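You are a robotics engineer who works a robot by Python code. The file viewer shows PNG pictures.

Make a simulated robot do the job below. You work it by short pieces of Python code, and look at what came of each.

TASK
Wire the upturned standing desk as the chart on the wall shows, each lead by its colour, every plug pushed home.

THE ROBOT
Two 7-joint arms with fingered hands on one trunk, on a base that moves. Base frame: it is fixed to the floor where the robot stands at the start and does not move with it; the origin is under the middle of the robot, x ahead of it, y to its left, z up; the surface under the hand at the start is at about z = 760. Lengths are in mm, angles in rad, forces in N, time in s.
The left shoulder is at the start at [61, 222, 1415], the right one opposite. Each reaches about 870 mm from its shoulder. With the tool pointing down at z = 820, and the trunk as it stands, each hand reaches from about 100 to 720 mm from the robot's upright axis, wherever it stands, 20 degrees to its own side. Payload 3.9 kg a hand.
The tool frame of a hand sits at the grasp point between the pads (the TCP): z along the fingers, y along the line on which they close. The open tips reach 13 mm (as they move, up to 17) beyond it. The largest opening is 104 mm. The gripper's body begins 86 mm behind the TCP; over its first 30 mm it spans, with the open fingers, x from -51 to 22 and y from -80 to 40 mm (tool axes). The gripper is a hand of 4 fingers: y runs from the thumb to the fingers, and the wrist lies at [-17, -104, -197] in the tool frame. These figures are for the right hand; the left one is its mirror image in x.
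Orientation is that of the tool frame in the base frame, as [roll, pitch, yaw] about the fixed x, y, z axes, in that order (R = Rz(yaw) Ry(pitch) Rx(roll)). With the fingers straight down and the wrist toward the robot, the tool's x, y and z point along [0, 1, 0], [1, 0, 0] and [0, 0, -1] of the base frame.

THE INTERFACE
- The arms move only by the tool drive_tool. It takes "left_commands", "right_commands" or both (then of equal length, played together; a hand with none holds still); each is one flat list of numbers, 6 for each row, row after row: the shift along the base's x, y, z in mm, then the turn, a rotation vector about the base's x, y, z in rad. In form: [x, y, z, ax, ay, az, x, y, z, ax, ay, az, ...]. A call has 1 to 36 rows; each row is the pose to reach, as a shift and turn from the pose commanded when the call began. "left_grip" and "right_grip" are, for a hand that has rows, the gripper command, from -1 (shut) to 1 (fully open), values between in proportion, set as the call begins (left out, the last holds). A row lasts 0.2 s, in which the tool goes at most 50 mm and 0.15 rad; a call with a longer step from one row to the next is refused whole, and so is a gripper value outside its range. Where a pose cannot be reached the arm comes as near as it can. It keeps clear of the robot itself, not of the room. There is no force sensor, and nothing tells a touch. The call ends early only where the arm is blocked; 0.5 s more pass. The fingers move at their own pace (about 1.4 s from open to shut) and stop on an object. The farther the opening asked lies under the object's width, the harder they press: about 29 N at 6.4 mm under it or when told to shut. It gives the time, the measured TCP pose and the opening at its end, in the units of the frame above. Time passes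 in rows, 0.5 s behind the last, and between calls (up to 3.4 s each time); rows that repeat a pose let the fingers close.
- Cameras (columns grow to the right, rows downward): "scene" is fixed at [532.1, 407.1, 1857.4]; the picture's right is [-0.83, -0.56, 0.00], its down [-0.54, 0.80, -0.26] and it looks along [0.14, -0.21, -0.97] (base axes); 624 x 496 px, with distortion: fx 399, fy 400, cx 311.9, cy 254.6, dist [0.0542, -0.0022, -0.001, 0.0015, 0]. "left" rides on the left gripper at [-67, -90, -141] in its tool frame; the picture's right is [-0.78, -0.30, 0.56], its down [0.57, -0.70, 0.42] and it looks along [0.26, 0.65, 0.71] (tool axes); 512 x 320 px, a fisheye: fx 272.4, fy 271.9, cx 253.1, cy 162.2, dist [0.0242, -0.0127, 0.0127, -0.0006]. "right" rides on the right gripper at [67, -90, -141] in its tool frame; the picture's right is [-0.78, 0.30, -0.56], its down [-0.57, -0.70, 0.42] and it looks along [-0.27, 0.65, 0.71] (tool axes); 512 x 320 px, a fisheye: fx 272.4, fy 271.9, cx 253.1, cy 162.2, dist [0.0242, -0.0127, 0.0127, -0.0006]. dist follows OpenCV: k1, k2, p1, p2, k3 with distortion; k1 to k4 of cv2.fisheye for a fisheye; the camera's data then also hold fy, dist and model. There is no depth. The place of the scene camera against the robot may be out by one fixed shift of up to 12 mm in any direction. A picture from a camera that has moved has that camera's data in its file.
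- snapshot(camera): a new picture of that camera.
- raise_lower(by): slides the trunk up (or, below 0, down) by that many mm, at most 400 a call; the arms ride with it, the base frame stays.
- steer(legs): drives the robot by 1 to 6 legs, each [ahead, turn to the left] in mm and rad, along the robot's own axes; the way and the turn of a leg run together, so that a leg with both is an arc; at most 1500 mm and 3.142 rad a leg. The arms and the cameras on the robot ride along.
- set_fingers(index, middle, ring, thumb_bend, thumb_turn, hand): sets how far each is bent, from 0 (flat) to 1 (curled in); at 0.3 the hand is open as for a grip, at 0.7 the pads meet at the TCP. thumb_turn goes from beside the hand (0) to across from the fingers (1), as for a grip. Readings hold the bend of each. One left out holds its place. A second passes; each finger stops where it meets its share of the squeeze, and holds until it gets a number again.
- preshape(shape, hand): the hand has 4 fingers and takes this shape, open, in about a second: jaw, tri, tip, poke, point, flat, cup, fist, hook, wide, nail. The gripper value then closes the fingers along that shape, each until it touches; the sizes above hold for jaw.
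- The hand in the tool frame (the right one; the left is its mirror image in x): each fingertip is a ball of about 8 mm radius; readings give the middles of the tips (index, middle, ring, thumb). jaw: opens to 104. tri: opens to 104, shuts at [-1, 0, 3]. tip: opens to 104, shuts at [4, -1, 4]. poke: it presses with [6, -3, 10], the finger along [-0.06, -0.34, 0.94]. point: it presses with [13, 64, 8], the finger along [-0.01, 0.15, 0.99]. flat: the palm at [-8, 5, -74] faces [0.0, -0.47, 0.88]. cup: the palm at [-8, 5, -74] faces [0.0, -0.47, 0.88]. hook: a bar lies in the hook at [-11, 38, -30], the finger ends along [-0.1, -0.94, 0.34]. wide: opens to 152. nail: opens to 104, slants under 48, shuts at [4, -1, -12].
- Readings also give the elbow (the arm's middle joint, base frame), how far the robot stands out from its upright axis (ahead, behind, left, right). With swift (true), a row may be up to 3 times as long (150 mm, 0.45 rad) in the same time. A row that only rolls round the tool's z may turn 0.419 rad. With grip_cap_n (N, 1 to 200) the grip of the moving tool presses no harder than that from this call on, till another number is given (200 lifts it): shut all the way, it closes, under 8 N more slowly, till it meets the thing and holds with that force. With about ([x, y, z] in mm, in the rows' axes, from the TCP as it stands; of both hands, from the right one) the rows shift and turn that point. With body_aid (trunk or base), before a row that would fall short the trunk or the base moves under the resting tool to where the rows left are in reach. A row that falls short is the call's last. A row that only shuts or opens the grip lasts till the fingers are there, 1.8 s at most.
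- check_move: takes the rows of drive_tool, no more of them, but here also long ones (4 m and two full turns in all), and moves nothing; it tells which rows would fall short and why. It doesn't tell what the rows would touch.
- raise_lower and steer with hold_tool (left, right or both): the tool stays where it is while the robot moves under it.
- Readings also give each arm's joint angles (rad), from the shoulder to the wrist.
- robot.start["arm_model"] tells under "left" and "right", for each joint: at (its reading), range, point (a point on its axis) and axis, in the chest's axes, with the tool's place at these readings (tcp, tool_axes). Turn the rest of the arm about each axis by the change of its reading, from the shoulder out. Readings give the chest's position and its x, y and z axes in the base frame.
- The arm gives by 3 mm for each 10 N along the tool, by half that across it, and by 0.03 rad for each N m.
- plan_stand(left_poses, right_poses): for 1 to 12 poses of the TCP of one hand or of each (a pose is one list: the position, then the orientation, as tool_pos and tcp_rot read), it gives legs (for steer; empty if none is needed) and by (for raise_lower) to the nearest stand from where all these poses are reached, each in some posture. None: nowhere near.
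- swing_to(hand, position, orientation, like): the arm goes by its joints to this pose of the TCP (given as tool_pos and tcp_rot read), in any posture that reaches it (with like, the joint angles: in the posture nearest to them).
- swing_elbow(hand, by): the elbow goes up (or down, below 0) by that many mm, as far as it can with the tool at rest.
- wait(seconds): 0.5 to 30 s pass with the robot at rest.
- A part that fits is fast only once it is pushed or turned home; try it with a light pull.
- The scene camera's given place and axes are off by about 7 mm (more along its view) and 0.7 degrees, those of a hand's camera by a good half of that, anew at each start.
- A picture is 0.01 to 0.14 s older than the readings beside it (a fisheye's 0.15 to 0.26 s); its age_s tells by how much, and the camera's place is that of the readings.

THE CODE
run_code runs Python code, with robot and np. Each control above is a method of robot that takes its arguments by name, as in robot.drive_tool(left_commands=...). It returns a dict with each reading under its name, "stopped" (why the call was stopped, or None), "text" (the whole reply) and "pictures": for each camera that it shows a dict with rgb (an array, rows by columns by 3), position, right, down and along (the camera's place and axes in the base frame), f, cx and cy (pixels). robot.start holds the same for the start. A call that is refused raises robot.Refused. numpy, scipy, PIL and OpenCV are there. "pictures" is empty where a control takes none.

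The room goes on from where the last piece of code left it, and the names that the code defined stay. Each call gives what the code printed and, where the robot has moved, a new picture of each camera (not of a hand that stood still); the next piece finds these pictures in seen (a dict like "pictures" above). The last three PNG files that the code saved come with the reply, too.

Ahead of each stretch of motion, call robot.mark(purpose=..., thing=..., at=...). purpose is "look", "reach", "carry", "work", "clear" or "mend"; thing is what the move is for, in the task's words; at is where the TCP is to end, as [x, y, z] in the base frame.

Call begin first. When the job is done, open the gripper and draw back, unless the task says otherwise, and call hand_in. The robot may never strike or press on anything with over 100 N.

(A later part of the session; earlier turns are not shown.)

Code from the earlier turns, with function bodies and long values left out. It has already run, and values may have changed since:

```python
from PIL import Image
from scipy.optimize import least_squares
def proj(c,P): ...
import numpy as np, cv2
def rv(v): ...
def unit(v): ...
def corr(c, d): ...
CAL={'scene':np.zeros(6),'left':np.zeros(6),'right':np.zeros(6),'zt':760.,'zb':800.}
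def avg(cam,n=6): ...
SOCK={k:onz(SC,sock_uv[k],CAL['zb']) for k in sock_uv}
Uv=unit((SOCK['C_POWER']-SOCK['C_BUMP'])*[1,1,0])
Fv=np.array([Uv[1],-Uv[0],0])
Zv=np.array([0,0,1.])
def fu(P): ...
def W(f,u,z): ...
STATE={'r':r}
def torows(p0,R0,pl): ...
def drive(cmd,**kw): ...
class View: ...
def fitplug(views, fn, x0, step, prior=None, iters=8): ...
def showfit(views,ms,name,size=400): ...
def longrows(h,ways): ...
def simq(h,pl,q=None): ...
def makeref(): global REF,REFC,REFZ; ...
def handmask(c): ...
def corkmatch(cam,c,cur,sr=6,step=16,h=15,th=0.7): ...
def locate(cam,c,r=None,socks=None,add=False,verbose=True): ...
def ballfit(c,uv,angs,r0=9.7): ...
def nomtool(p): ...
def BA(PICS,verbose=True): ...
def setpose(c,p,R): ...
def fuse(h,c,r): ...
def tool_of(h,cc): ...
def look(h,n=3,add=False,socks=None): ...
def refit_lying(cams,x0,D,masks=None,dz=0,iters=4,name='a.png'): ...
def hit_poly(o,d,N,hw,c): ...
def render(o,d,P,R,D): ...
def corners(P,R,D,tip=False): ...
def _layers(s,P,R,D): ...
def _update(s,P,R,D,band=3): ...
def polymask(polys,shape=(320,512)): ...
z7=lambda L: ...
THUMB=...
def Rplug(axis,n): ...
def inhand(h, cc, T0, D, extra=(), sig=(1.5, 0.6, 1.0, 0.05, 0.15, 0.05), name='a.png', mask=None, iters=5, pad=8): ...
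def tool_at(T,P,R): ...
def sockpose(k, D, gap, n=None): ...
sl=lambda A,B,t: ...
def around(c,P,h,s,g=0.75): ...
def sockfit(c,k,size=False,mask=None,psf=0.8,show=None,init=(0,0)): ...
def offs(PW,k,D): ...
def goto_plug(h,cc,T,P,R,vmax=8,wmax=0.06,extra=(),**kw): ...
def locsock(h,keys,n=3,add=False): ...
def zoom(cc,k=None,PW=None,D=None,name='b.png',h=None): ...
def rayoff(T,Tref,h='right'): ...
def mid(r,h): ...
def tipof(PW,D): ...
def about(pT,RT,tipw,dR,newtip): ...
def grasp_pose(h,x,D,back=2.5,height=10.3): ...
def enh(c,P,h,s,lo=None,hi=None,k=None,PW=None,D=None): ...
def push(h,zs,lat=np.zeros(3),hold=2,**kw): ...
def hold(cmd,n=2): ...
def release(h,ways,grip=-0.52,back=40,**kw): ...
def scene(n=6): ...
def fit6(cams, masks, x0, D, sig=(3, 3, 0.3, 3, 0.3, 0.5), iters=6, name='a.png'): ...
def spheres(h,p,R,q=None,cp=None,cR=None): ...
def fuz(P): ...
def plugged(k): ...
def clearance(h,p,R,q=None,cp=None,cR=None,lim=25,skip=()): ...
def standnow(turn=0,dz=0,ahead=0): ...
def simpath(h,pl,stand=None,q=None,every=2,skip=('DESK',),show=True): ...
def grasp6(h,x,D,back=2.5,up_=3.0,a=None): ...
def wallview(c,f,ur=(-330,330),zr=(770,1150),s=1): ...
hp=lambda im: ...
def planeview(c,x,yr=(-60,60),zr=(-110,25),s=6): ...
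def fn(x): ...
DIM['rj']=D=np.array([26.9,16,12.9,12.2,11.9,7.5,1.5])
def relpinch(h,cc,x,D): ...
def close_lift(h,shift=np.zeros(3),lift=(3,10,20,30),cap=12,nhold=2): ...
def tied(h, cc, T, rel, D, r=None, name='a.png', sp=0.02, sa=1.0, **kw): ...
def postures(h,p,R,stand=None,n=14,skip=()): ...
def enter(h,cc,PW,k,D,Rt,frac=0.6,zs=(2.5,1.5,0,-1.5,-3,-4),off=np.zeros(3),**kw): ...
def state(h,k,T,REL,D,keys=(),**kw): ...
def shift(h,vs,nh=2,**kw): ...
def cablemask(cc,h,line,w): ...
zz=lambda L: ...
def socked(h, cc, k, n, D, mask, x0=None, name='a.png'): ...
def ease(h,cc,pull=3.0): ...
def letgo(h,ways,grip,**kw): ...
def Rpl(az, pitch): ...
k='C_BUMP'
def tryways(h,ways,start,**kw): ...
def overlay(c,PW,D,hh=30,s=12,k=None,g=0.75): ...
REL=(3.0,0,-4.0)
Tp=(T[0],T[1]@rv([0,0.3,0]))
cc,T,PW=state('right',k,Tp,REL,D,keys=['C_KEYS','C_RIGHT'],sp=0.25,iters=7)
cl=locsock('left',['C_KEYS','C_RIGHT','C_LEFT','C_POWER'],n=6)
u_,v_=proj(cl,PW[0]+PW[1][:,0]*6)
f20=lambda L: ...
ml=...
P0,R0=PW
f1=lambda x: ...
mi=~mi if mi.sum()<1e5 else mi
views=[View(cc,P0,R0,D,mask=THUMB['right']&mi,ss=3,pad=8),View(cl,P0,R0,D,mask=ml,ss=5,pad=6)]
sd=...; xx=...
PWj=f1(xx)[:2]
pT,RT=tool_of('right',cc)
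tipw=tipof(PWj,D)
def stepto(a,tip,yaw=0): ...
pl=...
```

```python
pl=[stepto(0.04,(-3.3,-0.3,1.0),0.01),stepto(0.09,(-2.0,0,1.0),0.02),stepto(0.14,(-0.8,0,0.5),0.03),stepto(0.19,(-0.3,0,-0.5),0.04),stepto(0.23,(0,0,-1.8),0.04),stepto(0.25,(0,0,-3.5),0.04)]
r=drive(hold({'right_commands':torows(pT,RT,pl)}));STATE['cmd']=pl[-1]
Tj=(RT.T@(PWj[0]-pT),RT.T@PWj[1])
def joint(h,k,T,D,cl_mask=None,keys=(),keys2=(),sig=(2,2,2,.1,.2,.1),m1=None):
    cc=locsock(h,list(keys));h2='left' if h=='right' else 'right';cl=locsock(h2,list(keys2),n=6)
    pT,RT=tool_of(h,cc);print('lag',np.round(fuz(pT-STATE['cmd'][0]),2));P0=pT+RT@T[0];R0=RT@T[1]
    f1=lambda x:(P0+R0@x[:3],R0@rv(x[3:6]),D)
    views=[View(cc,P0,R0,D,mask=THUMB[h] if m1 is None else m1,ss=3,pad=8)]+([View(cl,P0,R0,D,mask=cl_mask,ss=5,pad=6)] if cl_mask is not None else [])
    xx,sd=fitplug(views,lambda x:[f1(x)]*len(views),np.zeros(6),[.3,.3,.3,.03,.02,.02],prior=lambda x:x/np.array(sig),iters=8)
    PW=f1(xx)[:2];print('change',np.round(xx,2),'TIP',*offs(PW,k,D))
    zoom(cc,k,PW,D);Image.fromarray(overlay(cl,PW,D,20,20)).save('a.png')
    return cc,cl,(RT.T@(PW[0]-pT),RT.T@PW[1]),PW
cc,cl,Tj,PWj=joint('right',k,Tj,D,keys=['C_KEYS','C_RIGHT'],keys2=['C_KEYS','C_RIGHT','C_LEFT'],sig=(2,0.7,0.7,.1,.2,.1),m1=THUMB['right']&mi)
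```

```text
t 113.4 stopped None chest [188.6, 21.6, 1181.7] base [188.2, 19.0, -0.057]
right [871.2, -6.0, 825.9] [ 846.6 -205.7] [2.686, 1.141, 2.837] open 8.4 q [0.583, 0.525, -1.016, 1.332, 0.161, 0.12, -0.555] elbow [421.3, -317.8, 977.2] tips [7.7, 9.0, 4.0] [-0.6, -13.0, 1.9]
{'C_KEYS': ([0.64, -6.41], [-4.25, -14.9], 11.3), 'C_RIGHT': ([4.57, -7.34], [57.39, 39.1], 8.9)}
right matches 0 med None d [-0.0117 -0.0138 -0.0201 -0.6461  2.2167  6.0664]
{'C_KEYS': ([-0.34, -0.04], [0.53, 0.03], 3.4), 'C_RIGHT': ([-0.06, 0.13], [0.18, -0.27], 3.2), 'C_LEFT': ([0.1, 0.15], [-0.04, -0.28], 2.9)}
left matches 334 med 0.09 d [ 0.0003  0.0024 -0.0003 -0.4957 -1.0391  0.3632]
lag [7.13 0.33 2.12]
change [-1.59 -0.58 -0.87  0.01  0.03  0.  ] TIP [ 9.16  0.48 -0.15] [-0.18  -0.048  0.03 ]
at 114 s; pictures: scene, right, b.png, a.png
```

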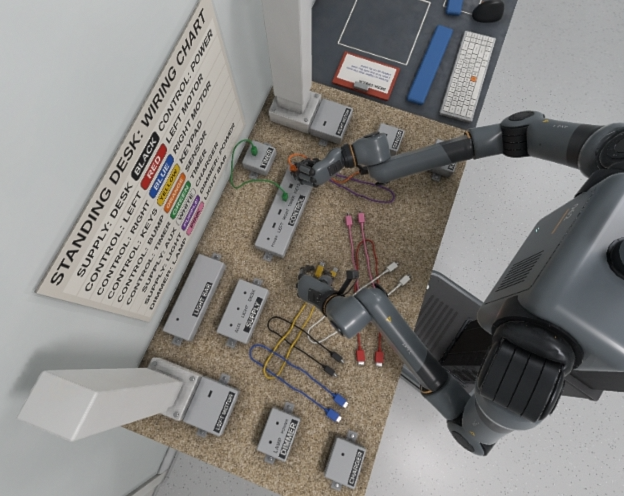

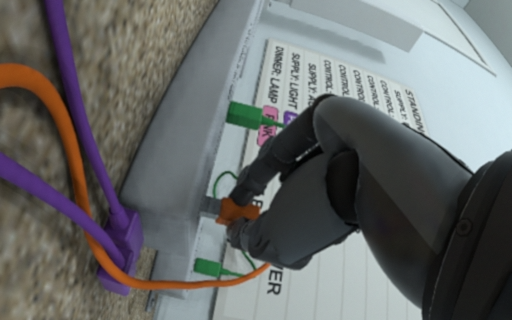

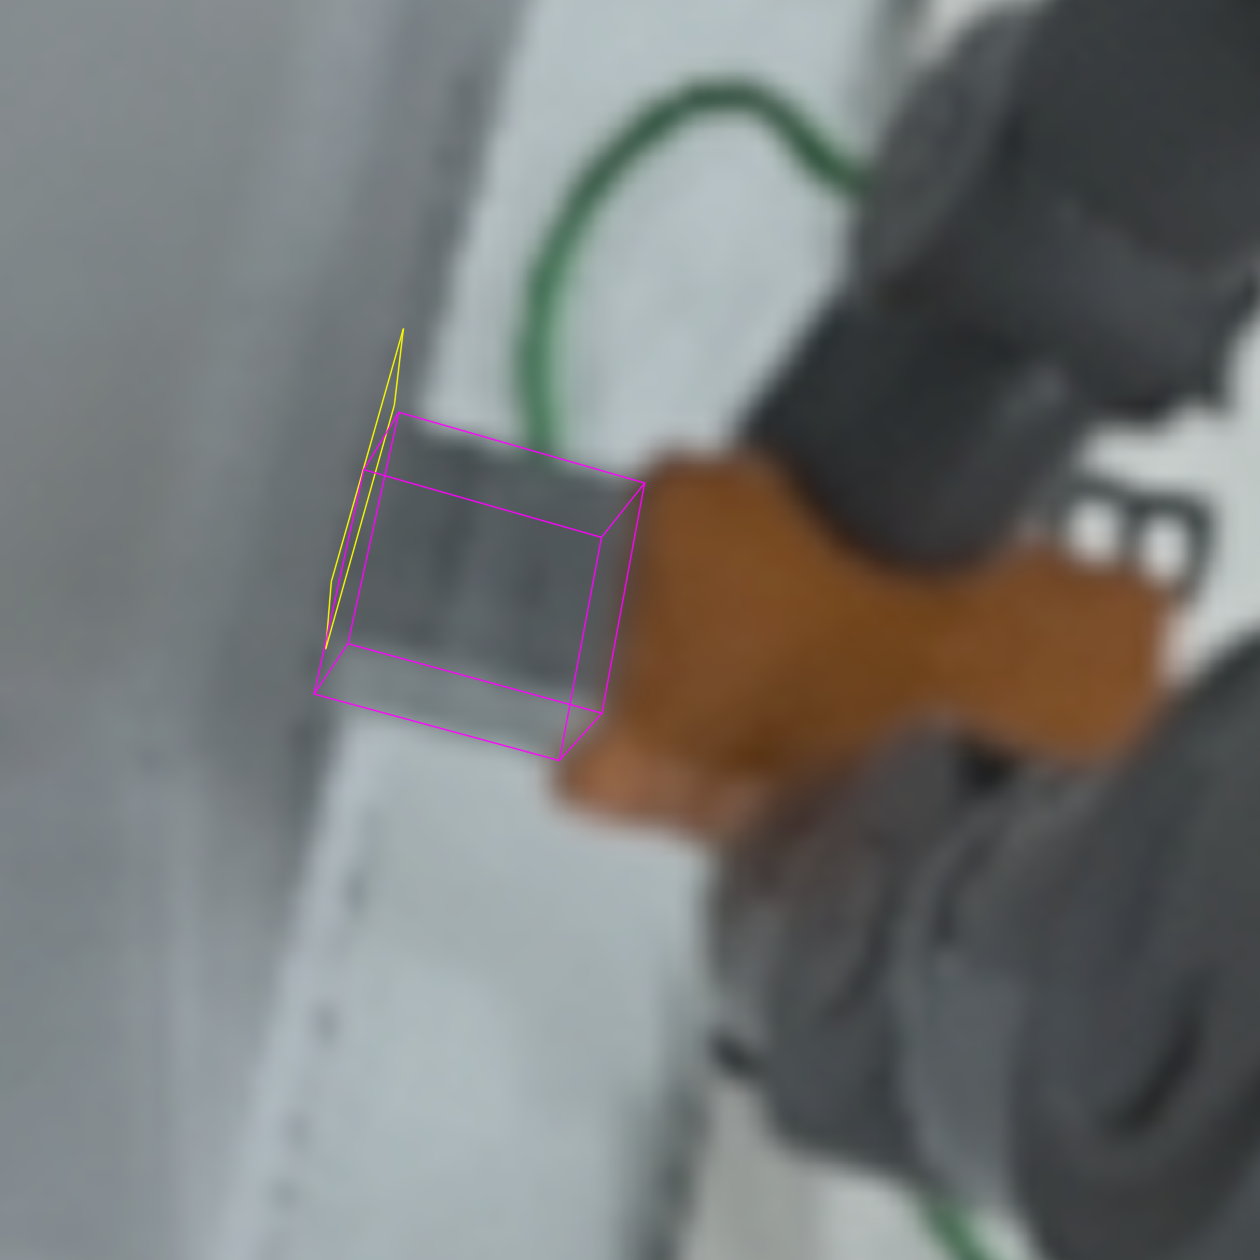

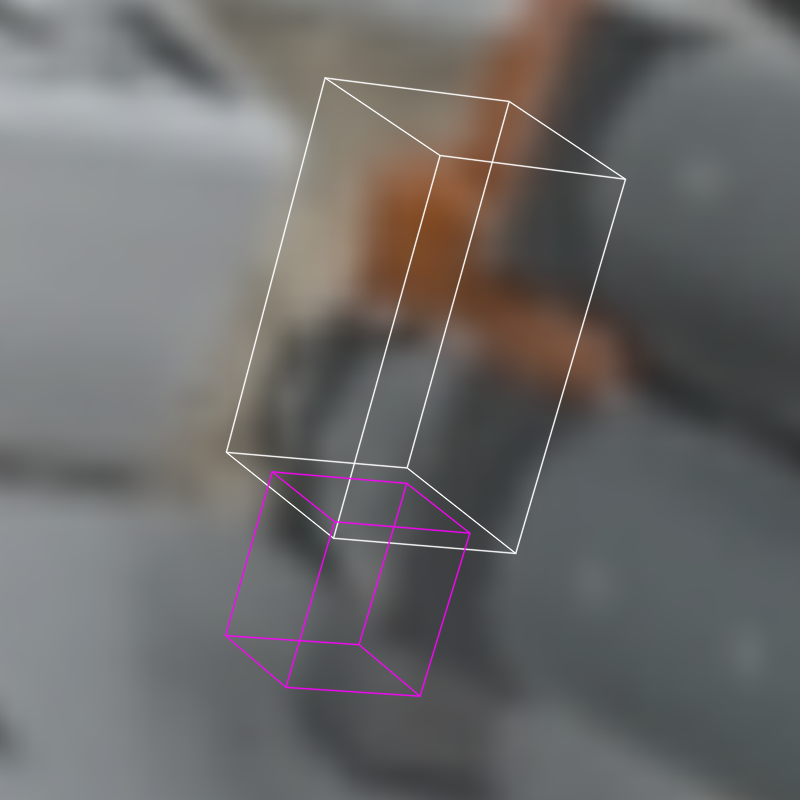

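```python
craw=fuse('right',avg('right',6),STATE['r']);base_=corr(craw,CAL['right'])
def loc_plugs(base,keys,masks=None,D_=None,sp=np.r_[[0.004]*3,[1.0]*3],name='a.png'):
    # camera correction from seated plugs: returns corrected camera
    obs=[]
    for kk in keys:
        Db=np.array(D,float).copy();Db[3]=0.2
        P_=SOCK[kk]+Zv*(D[0]/2+0.4);R_=Rplug(-Zv,-Fv);v=View(base,P_,R_,Db,mask=masks,ss=4,pad=8)
        rgt,dwn=base['right'],base['down']
        f1=lambda x:(P_+np.array(rgt)*x[0]+np.array(dwn)*x[1],R_,Db)
        x_,sd=fitplug([v],lambda x:[f1(x)],np.zeros(2),[.3,.3],iters=6);obs.append((P_,proj(base,f1(x_)[0])));print(kk,np.round(x_,2),round(float(v.rms),1))
    o=least_squares(lambda d:np.r_[d/sp,np.concatenate([(proj(corr(base,d),P_)-uv)/0.25 for P_,uv in obs])],np.zeros(6),x_scale=sp)
    print(np.round(o.x,4));return corr(base,o.x)
cc=loc_plugs(base_,['C_TIMER','TIMER'],THUMB['right'])
pT,RT=tool_of('right',cc);print('lag',np.round(fuz(pT-STATE['cmd'][0]),2),fuz(pT))
P0=pT+RT@Tj[0];R0=RT@Tj[1];PWj=(P0,R0);print(offs(PWj,k,D))
Image.fromarray(np.hstack([overlay(cl,PWj,D,20,20),overlay(cc,PWj,D,40,10)])).save('a.png')
zoom(cc,k,PWj,D)
```

```text
C_TIMER [ 1.46 -0.79] 8.4
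TIMER [1.06 0.87] 9.3
[ 0.002  -0.0018 -0.0004 -1.0375  0.7626  1.8917]
lag [1.86 1.82 1.77] [ 848.99444554 -204.94940714  824.69169868]
(array([ 3.8,  2.6, -0.5]), array([-0.182, -0.032,  0.009]))
at 114 s; pictures: a.png, b.png
```

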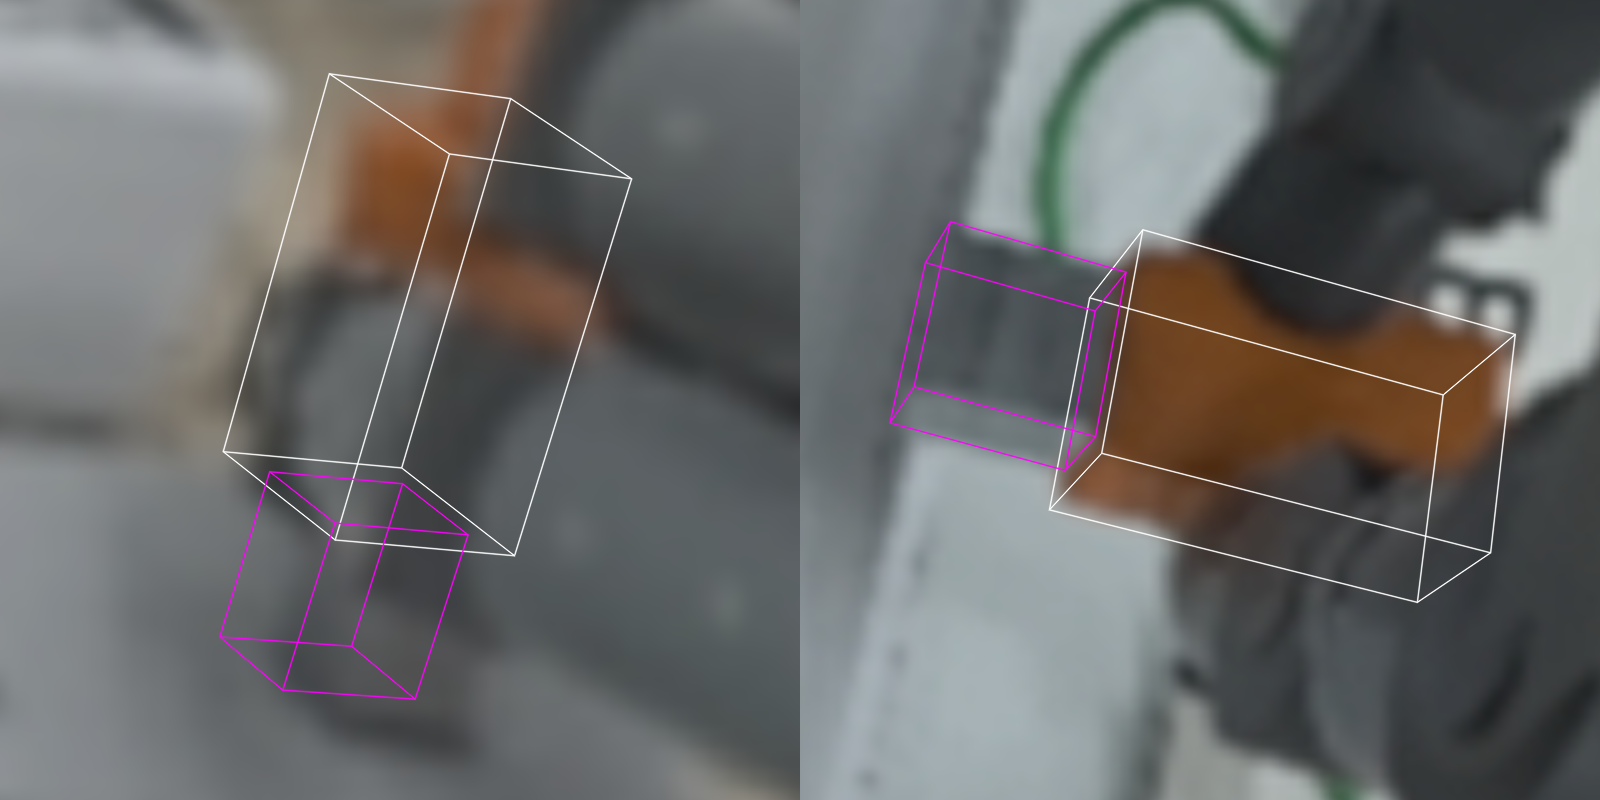

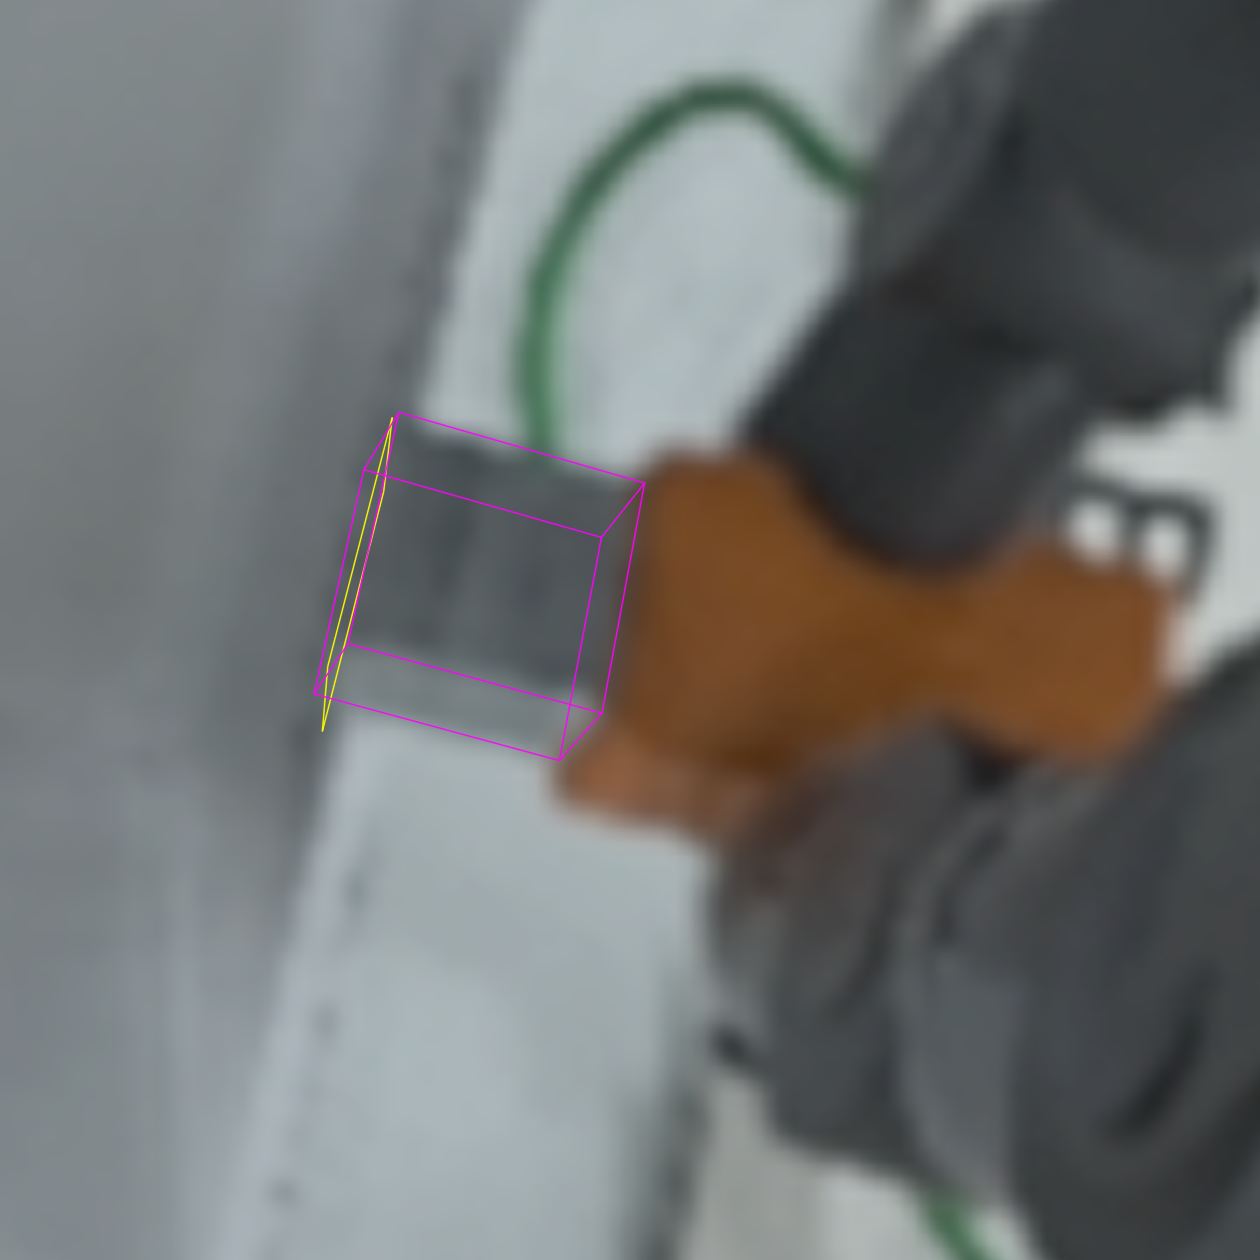

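```python
sc=scene(10)
Image.fromarray(np.hstack([overlay(sc,PWj,D,14,28),around(sc,PWj[0]+PWj[1][:,0]*6,14,28)])).save('b.png')
u_,v_=proj(cl,PWj[0]+PWj[1][:,0]*6)
ml=polymask([f20([(0,255),(330,255),(420,290),(470,240),(450,200),(520,0),(800,0),(800,800),(0,800)])]);ml=~ml if ml.sum()<1e5 else ml
mi=polymask([(np.array([(730,440),(830,280),(1150,380),(1050,560),(940,595),(820,550)])/14+proj(cc,PWj[0]+PWj[1][:,0]*12)-45),(np.array([(690,860),(800,770),(930,700),(1100,770),(1260,620),(1260,1260),(690,1260)])/14+proj(cc,PWj[0]+PWj[1][:,0]*12)-45)]);mi=~mi if mi.sum()<1e5 else mi
P0,R0=PWj;f1=lambda x:(P0+R0@x[:3],R0@rv(x[3:6]),D)
views=[View(cc,P0,R0,D,mask=THUMB['right']&mi,ss=3,pad=8),View(cl,P0,R0,D,mask=ml,ss=5,pad=6)]
xx,sd=fitplug(views,lambda x:[f1(x)]*2,np.zeros(6),[.3,.3,.3,.03,.02,.02],prior=lambda x:x/np.array([3,3,3,.1,.2,.1]),iters=10)
showfit(views,[f1(xx)]*2,'a.png',600);PWq=f1(xx)[:2];print(np.round(xx,2),np.round(sd,2),offs(PWq,k,D))
```

```text
[-0.18  0.03  0.24  0.07  0.01 -0.  ] [0.08 0.1  0.21 0.02 0.01 0.01] (array([ 3.92,  2.66, -0.34]), array([-0.17 , -0.028,  0.075]))
at 114 s; pictures: b.png, a.png
```

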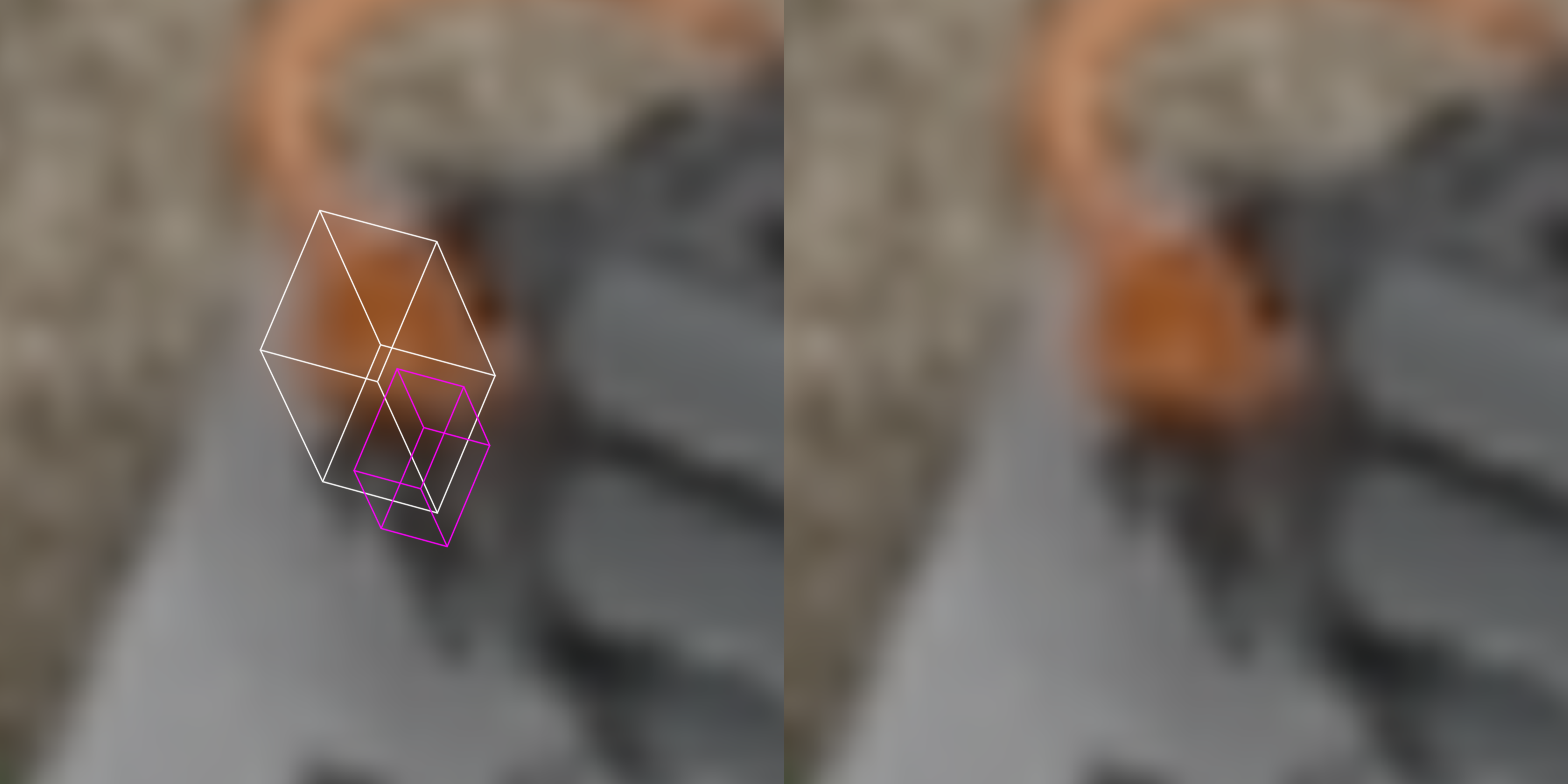

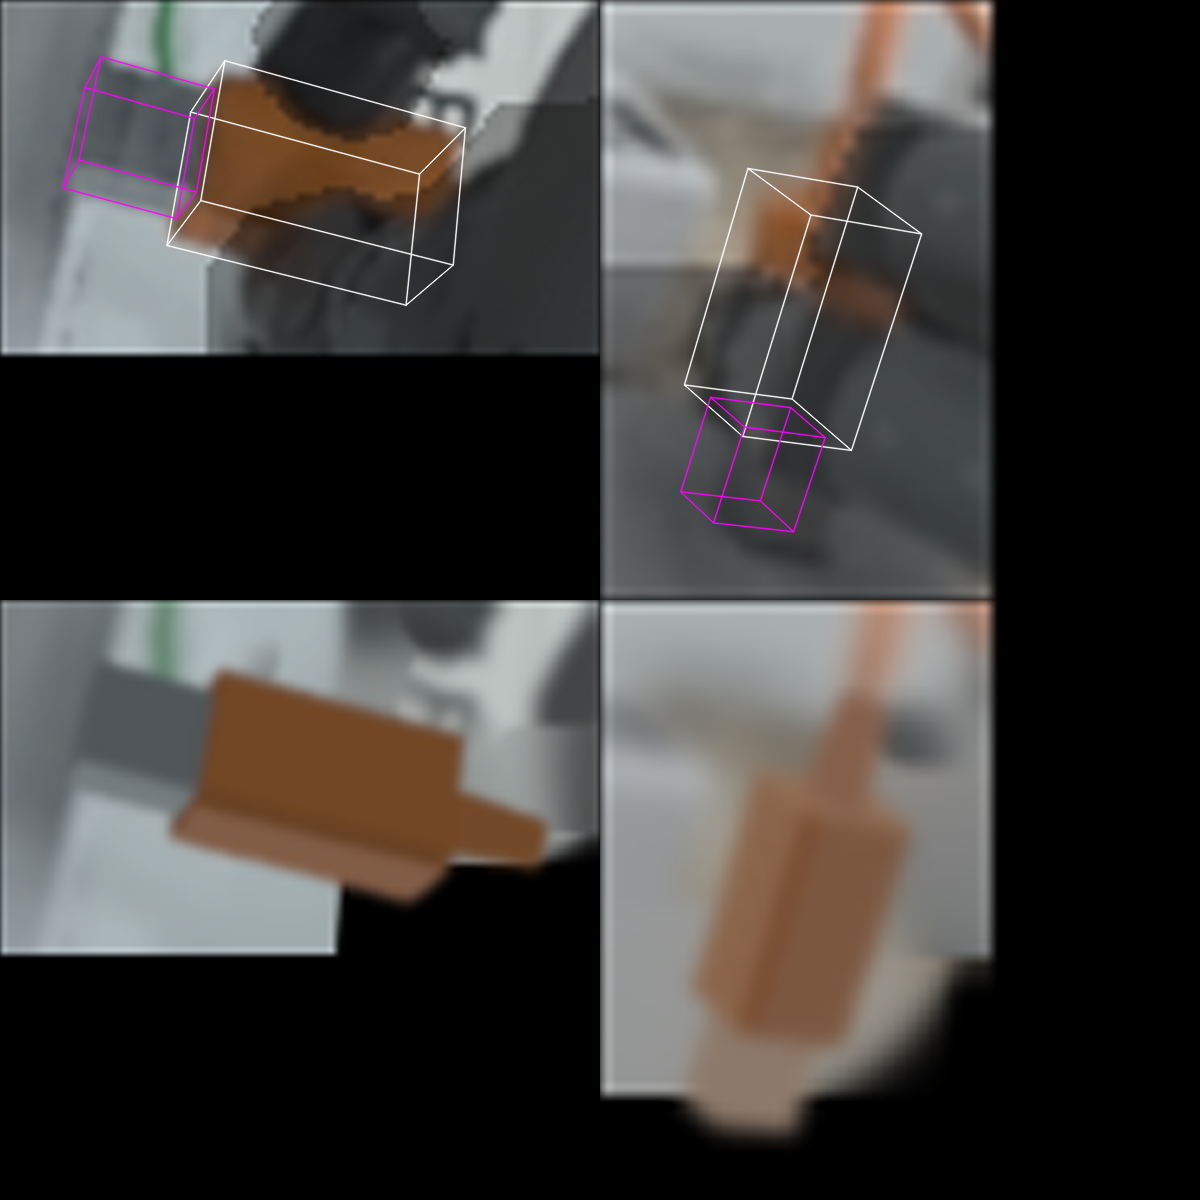

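```python
PG=(SOCK['C_TIMER']+Zv*(D[0]/2+0.4),Rplug(-Zv,-Fv))
Image.fromarray(np.vstack([np.hstack([overlay(sc,PG,D,14,22),overlay(sc,PWj,D,14,22)]),np.hstack([overlay(cl,PG,D,22,14),overlay(cl,PWj,D,22,14)])])).save('b.png')
for i_ in (0,3): print(np.round(PWj[1].T@(pT+RT@np.array(STATE['r']['right_fingertips'][i_])-PWj[0]),1))
u_,v_=proj(sc,PWj[0]+PWj[1][:,0]*6)
ms=polymask([np.array([(280,420),(420,420),(500,390),(450,230),(380,170),(390,0),(784,0),(784,784),(280,784)])/28+[u_-14,v_-14]],shape=sc['rgb'].shape[:2]);ms=~ms if ms.sum()<1e5 else ms
los=unit(PWj[0]-cc['position'])
for t_ in (-6,-4,-3,-2,-1,0,1,2):
    out=[]
    for c_,m_,psf in ((sc,ms,0.6),(cl,ml,0.8)):
        v=View(c_,P0,R0,D,mask=m_,ss=6,pad=6,psf=psf)
        x_,sd=fitplug([v],lambda x:[(P0+los*(t_+x[0]),R0,D)],np.zeros(1),[.3],prior=lambda x:x/0.01,iters=2);out.append(round(float(v.rms),2))
    print(t_,out)
```

```text
[ 2.8 -9.   4.8]
[-0.5 14.3  6.8]
-6 [11.14, 14.68]
-4 [8.99, 14.56]
-3 [8.84, 12.39]
-2 [9.1, 12.03]
-1 [9.74, 11.12]
0 [10.88, 12.62]
1 [11.73, 13.34]
2 [12.22, 13.72]
at 114 s; pictures: b.png
```

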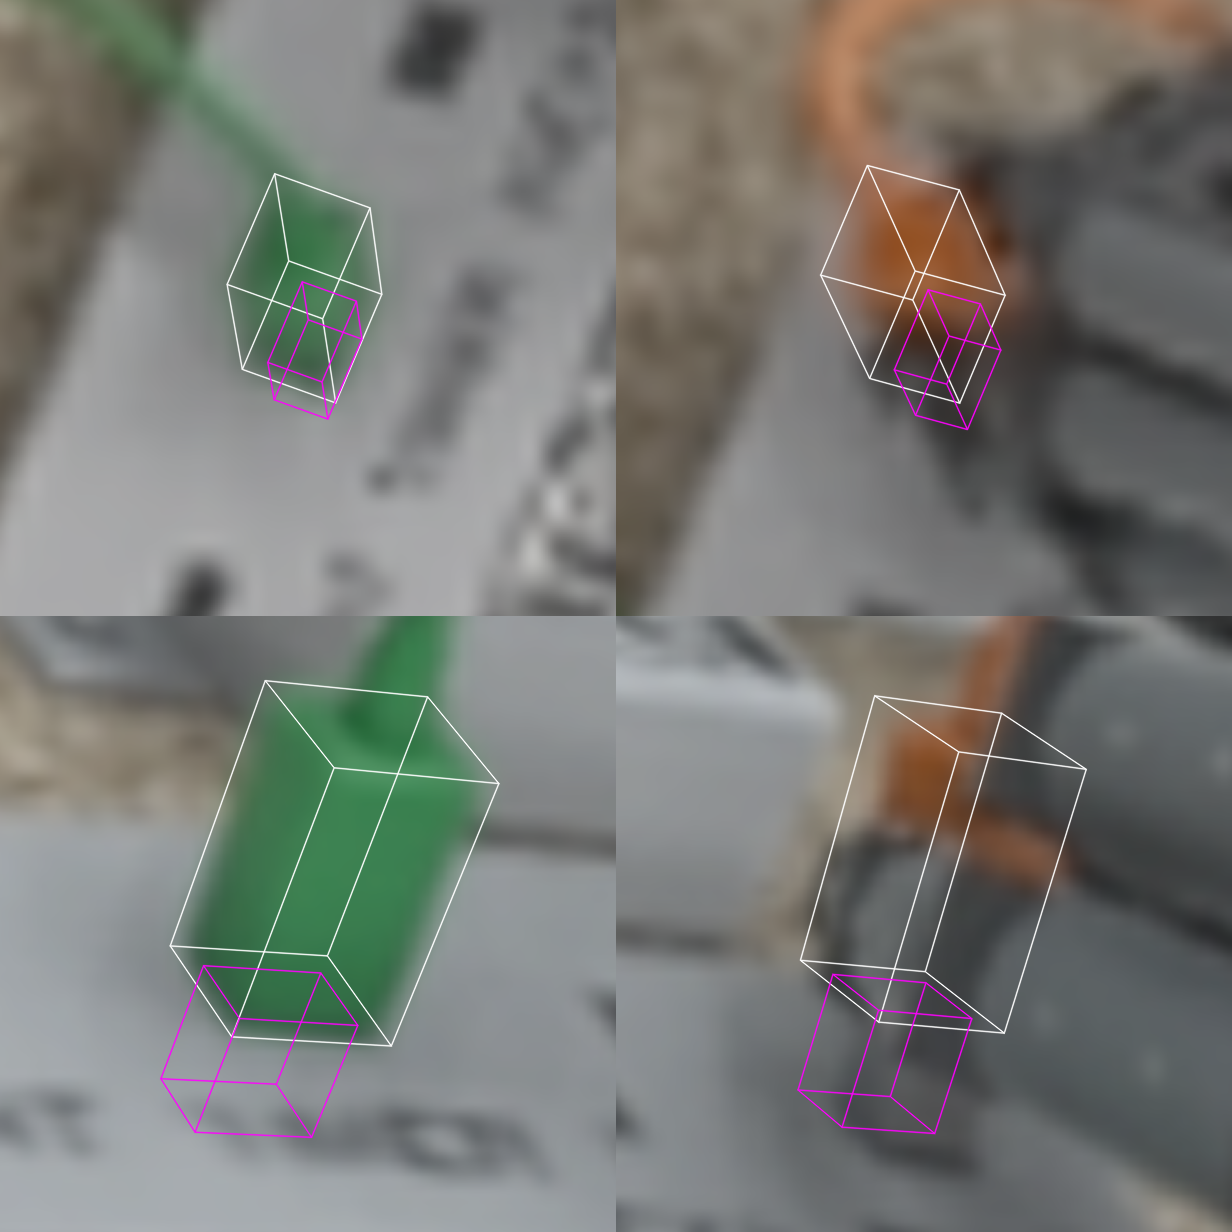

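```python
r=shift('right',[W(0,0,2),W(0,0,3.5),W(-1.8,-2.2,4.2),W(-2.2,-2.6,3.5),W(-2.2,-2.6,2),W(-2.2,-2.6,0.5),W(-2.2,-2.6,-1)])
craw=fuse('right',avg('right',6),STATE['r']);base_=corr(craw,CAL['right'])
cc=loc_plugs(base_,['C_TIMER','TIMER'],THUMB['right'],sp=np.r_[[0.004]*3,[0.6]*3])
pT,RT=tool_of('right',cc);print('lag',np.round(fuz(pT-STATE['cmd'][0]),2),fuz(pT))
Tj,PWj=inhand('right',cc,Tj,D,sig=(2,0.7,0.7,.1,.2,.1),mask=THUMB['right']&mi,name=None);print(offs(PWj,k,D))
cl=locsock('left',['C_KEYS','C_RIGHT','C_LEFT'],n=6);sc=scene(10)
Image.fromarray(np.hstack([overlay(cl,PWj,D,22,16),overlay(sc,PWj,D,16,22)])).save('a.png')
zoom(cc,k,PWj,D)
```

```text
t 115.6 stopped None chest [188.5, 21.6, 1181.7] base [188.2, 19.0, -0.057]
right [870.7, -9.7, 825.4] [ 845.3 -209.2] [2.69, 1.14, 2.84] open 8.5 q [0.581, 0.534, -1.016, 1.333, 0.161, 0.127, -0.552] elbow [420.5, -321.2, 976.7] tips [8.3, 10.1, 3.3] [-0.5, -13.1, 2.0]
C_TIMER [ 1.08 -0.89] 8.3
TIMER [0.4  0.86] 8.7
[ 0.0019 -0.0016 -0.0016 -0.5534  0.7206  1.392 ]
lag [2.16 0.5  2.32] [ 847.09414033 -208.87200985  824.23781591]
in hand change [-0.415 -0.248  0.127 -0.044  0.049 -0.112] sd [0.088 0.152 0.316 0.019 0.01  0.006] rms [7.3]
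(array([ 3.06,  1.82, -0.66]), array([-0.135,  0.081, -0.032]))
{'C_KEYS': ([-0.29, -0.03], [0.46, 0.01], 2.9), 'C_RIGHT': ([-0.12, 0.12], [0.24, -0.25], 3.2), 'C_LEFT': ([0.08, 0.14], [-0.02, -0.26], 3.1)}
left matches 343 med 0.09 d [ 0.0004  0.0026 -0.0003 -0.7173 -0.3661  0.3612]
at 116 s; pictures: scene, right, a.png, b.png
```

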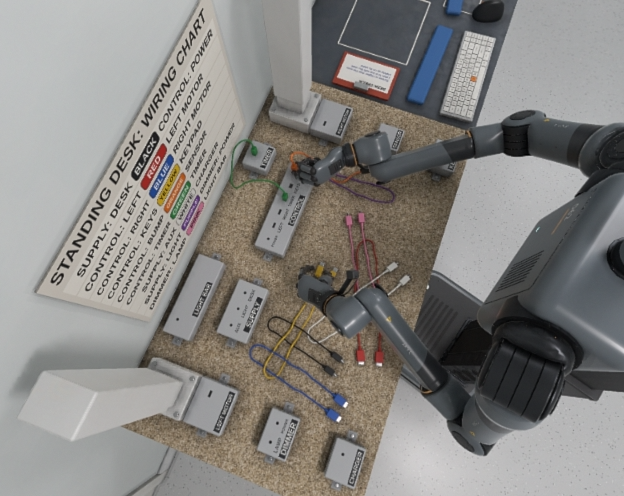

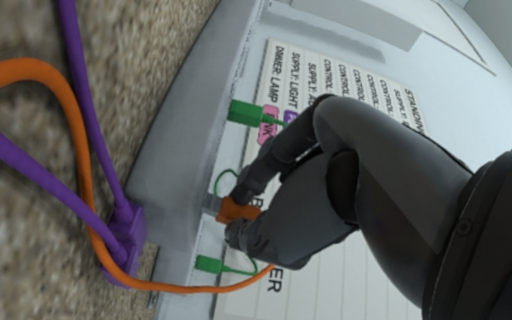

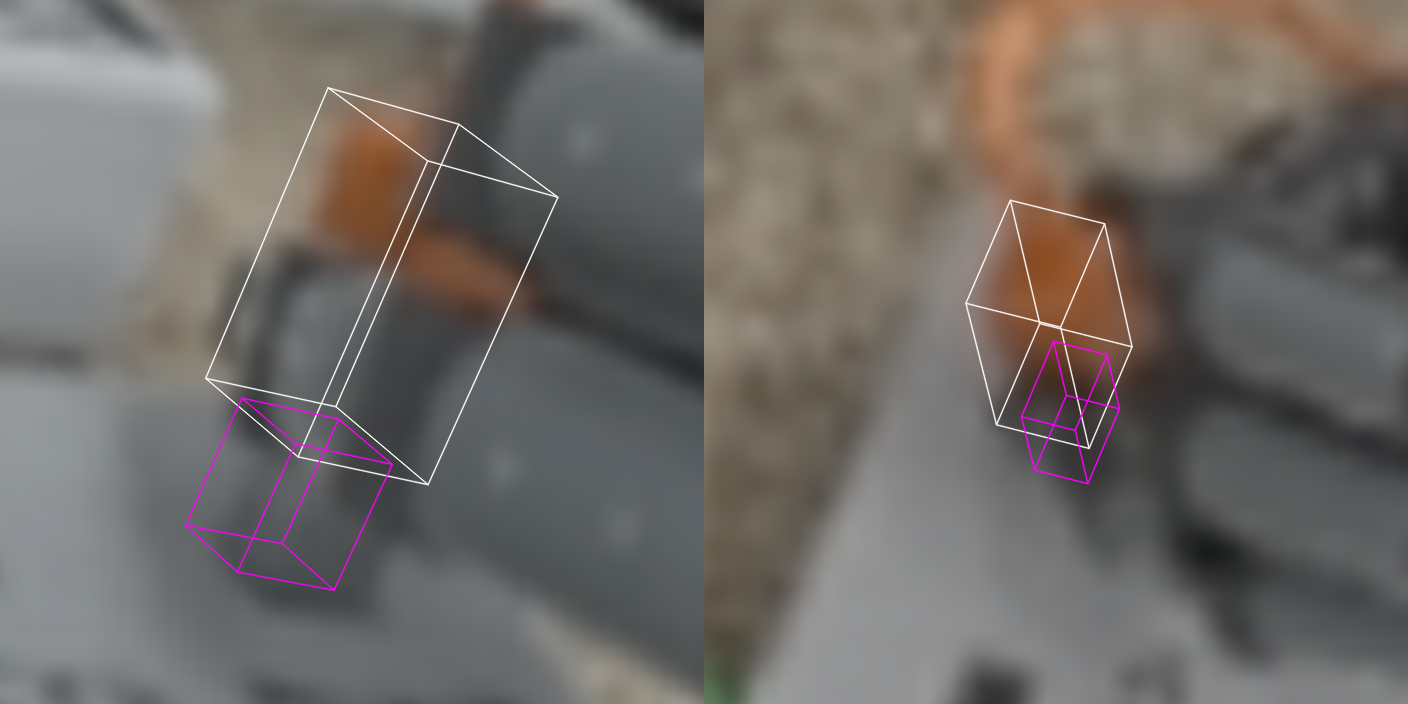

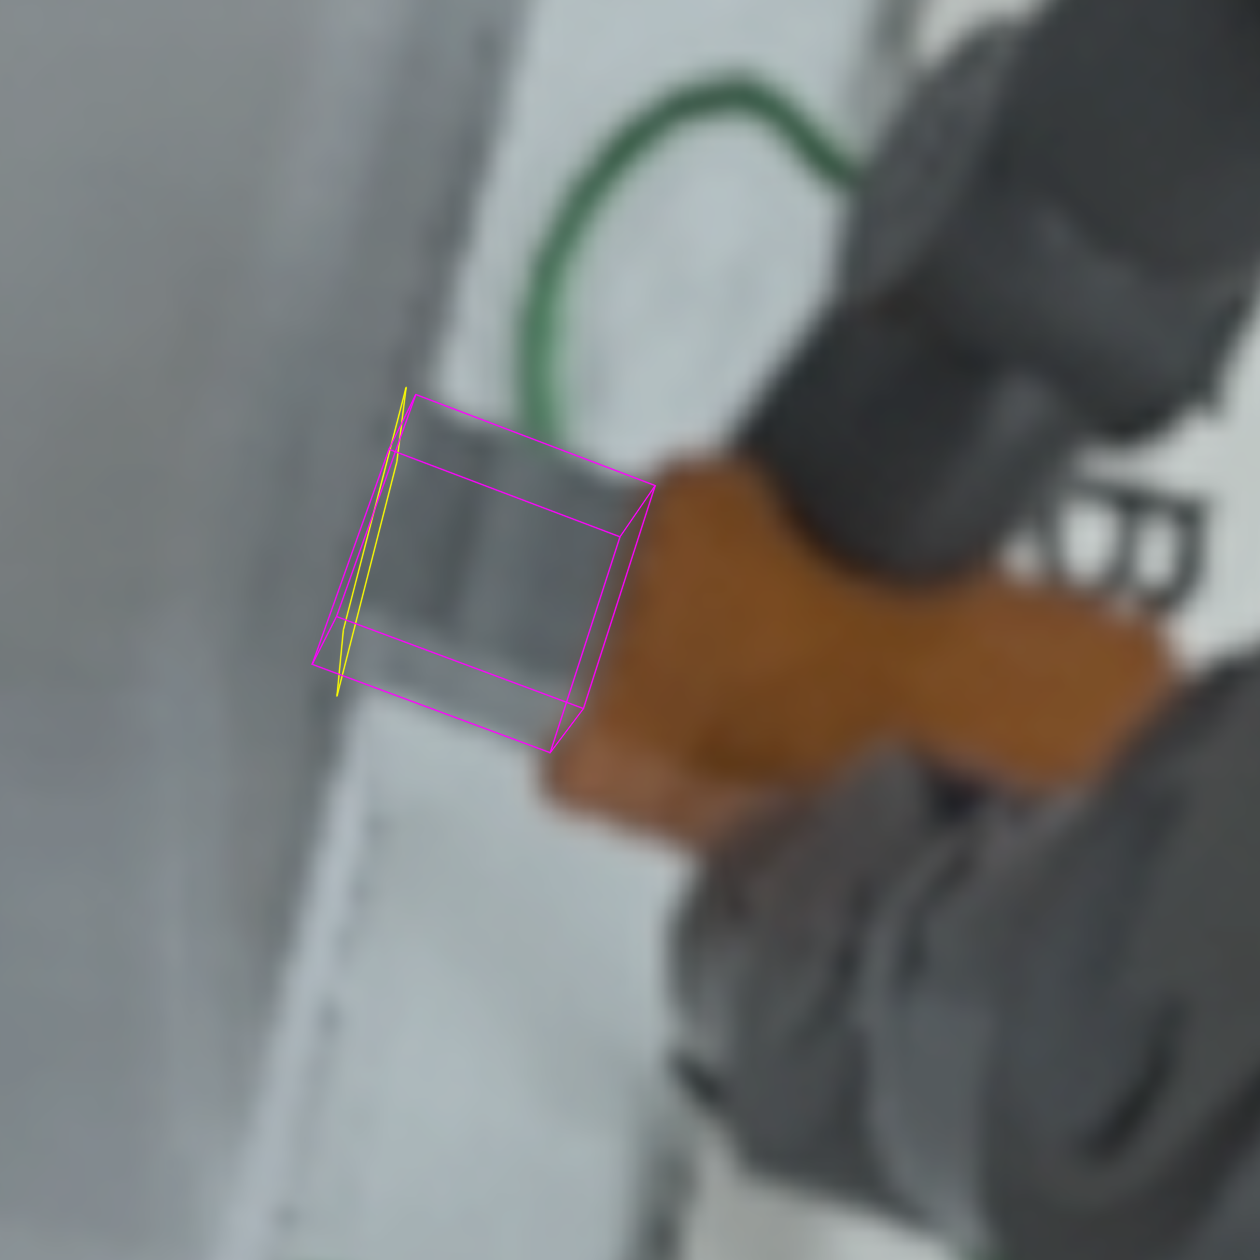

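```python
rd_prev=np.array(STATE['r']['right_tool_pos']);PWprev=PWj
r=shift('right',[W(0,0.3,2.5),W(0,0.5,5),W(0,0.5,7.5)])
def graze(Tj,dl=-2.6,sig=(1.5,0.5,0.3,.05,.2,.15)):
    craw=fuse('right',avg('right',6),STATE['r']);base_=corr(craw,CAL['right'])
    cc=loc_plugs(base_,['C_TIMER','TIMER'],THUMB['right'],sp=np.r_[[0.004]*3,[0.6]*3])
    pT,RT=tool_of('right',cc);print('lag',np.round(fuz(pT-STATE['cmd'][0]),2),fuz(pT))
    Tj,PWj=inhand('right',cc,Tj,D,sig=sig,mask=THUMB['right']&mi,name=None);print(offs(PWj,k,D))
    los=unit(PWj[0]-cc['position']);PWc=(PWj[0]+los*dl,PWj[1]);print('range-corrected',offs(PWc,k,D)[0])
    cl=locsock('left',['C_KEYS','C_RIGHT','C_LEFT'],n=6);sc=scene(10)
    Image.fromarray(np.hstack([overlay(cl,PWc,D,22,16),overlay(sc,PWc,D,16,22)])).save('a.png')
    zoom(cc,k,PWj,D);return cc,cl,sc,Tj,PWj
cc,cl,sc,Tj,PWj=graze(Tj)
```

```text
t 116.8 stopped None chest [186.7, 22.7, 1181.1] base [188.2, 19.0, -0.059]
right [871.0, -8.8, 828.5] [ 845.7 -208.4] [2.703, 1.139, 2.847] open 7.5 q [0.585, 0.543, -1.018, 1.353, 0.161, 0.11, -0.543] elbow [419.5, -326.7, 978.9] tips [7.9, 10.2, 5.6] [0.0, -14.3, 3.4]
C_TIMER [ 1.42 -1.26] 8.6
TIMER [0.9  0.27] 7.8
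[ 0.0006 -0.0028 -0.0015 -0.6578  0.8024  1.3193]
lag [ 2.28  0.36 -1.38] [ 847.20937969 -208.51356448  828.04229368]
in hand change [ 0.574  0.602 -0.134  0.056 -0.055  0.05 ] sd [0.075 0.116 0.241 0.018 0.012 0.007] rms [7.6]
(array([1.73, 0.21, 2.65]), array([-0.193,  0.027,  0.025]))
range-corrected [-0.68 -0.74  2.45]
{'C_KEYS': ([-0.27, 0.0], [0.46, -0.05], 3.0), 'C_RIGHT': ([-0.02, 0.13], [0.12, -0.26], 3.2), 'C_LEFT': ([0.13, 0.14], [-0.08, -0.27], 3.0)}
left matches 343 med 0.09 d [ 0.001   0.003  -0.0014 -0.5917 -1.0344  0.2391]
at 117 s; pictures: scene, right, a.png, b.png
```

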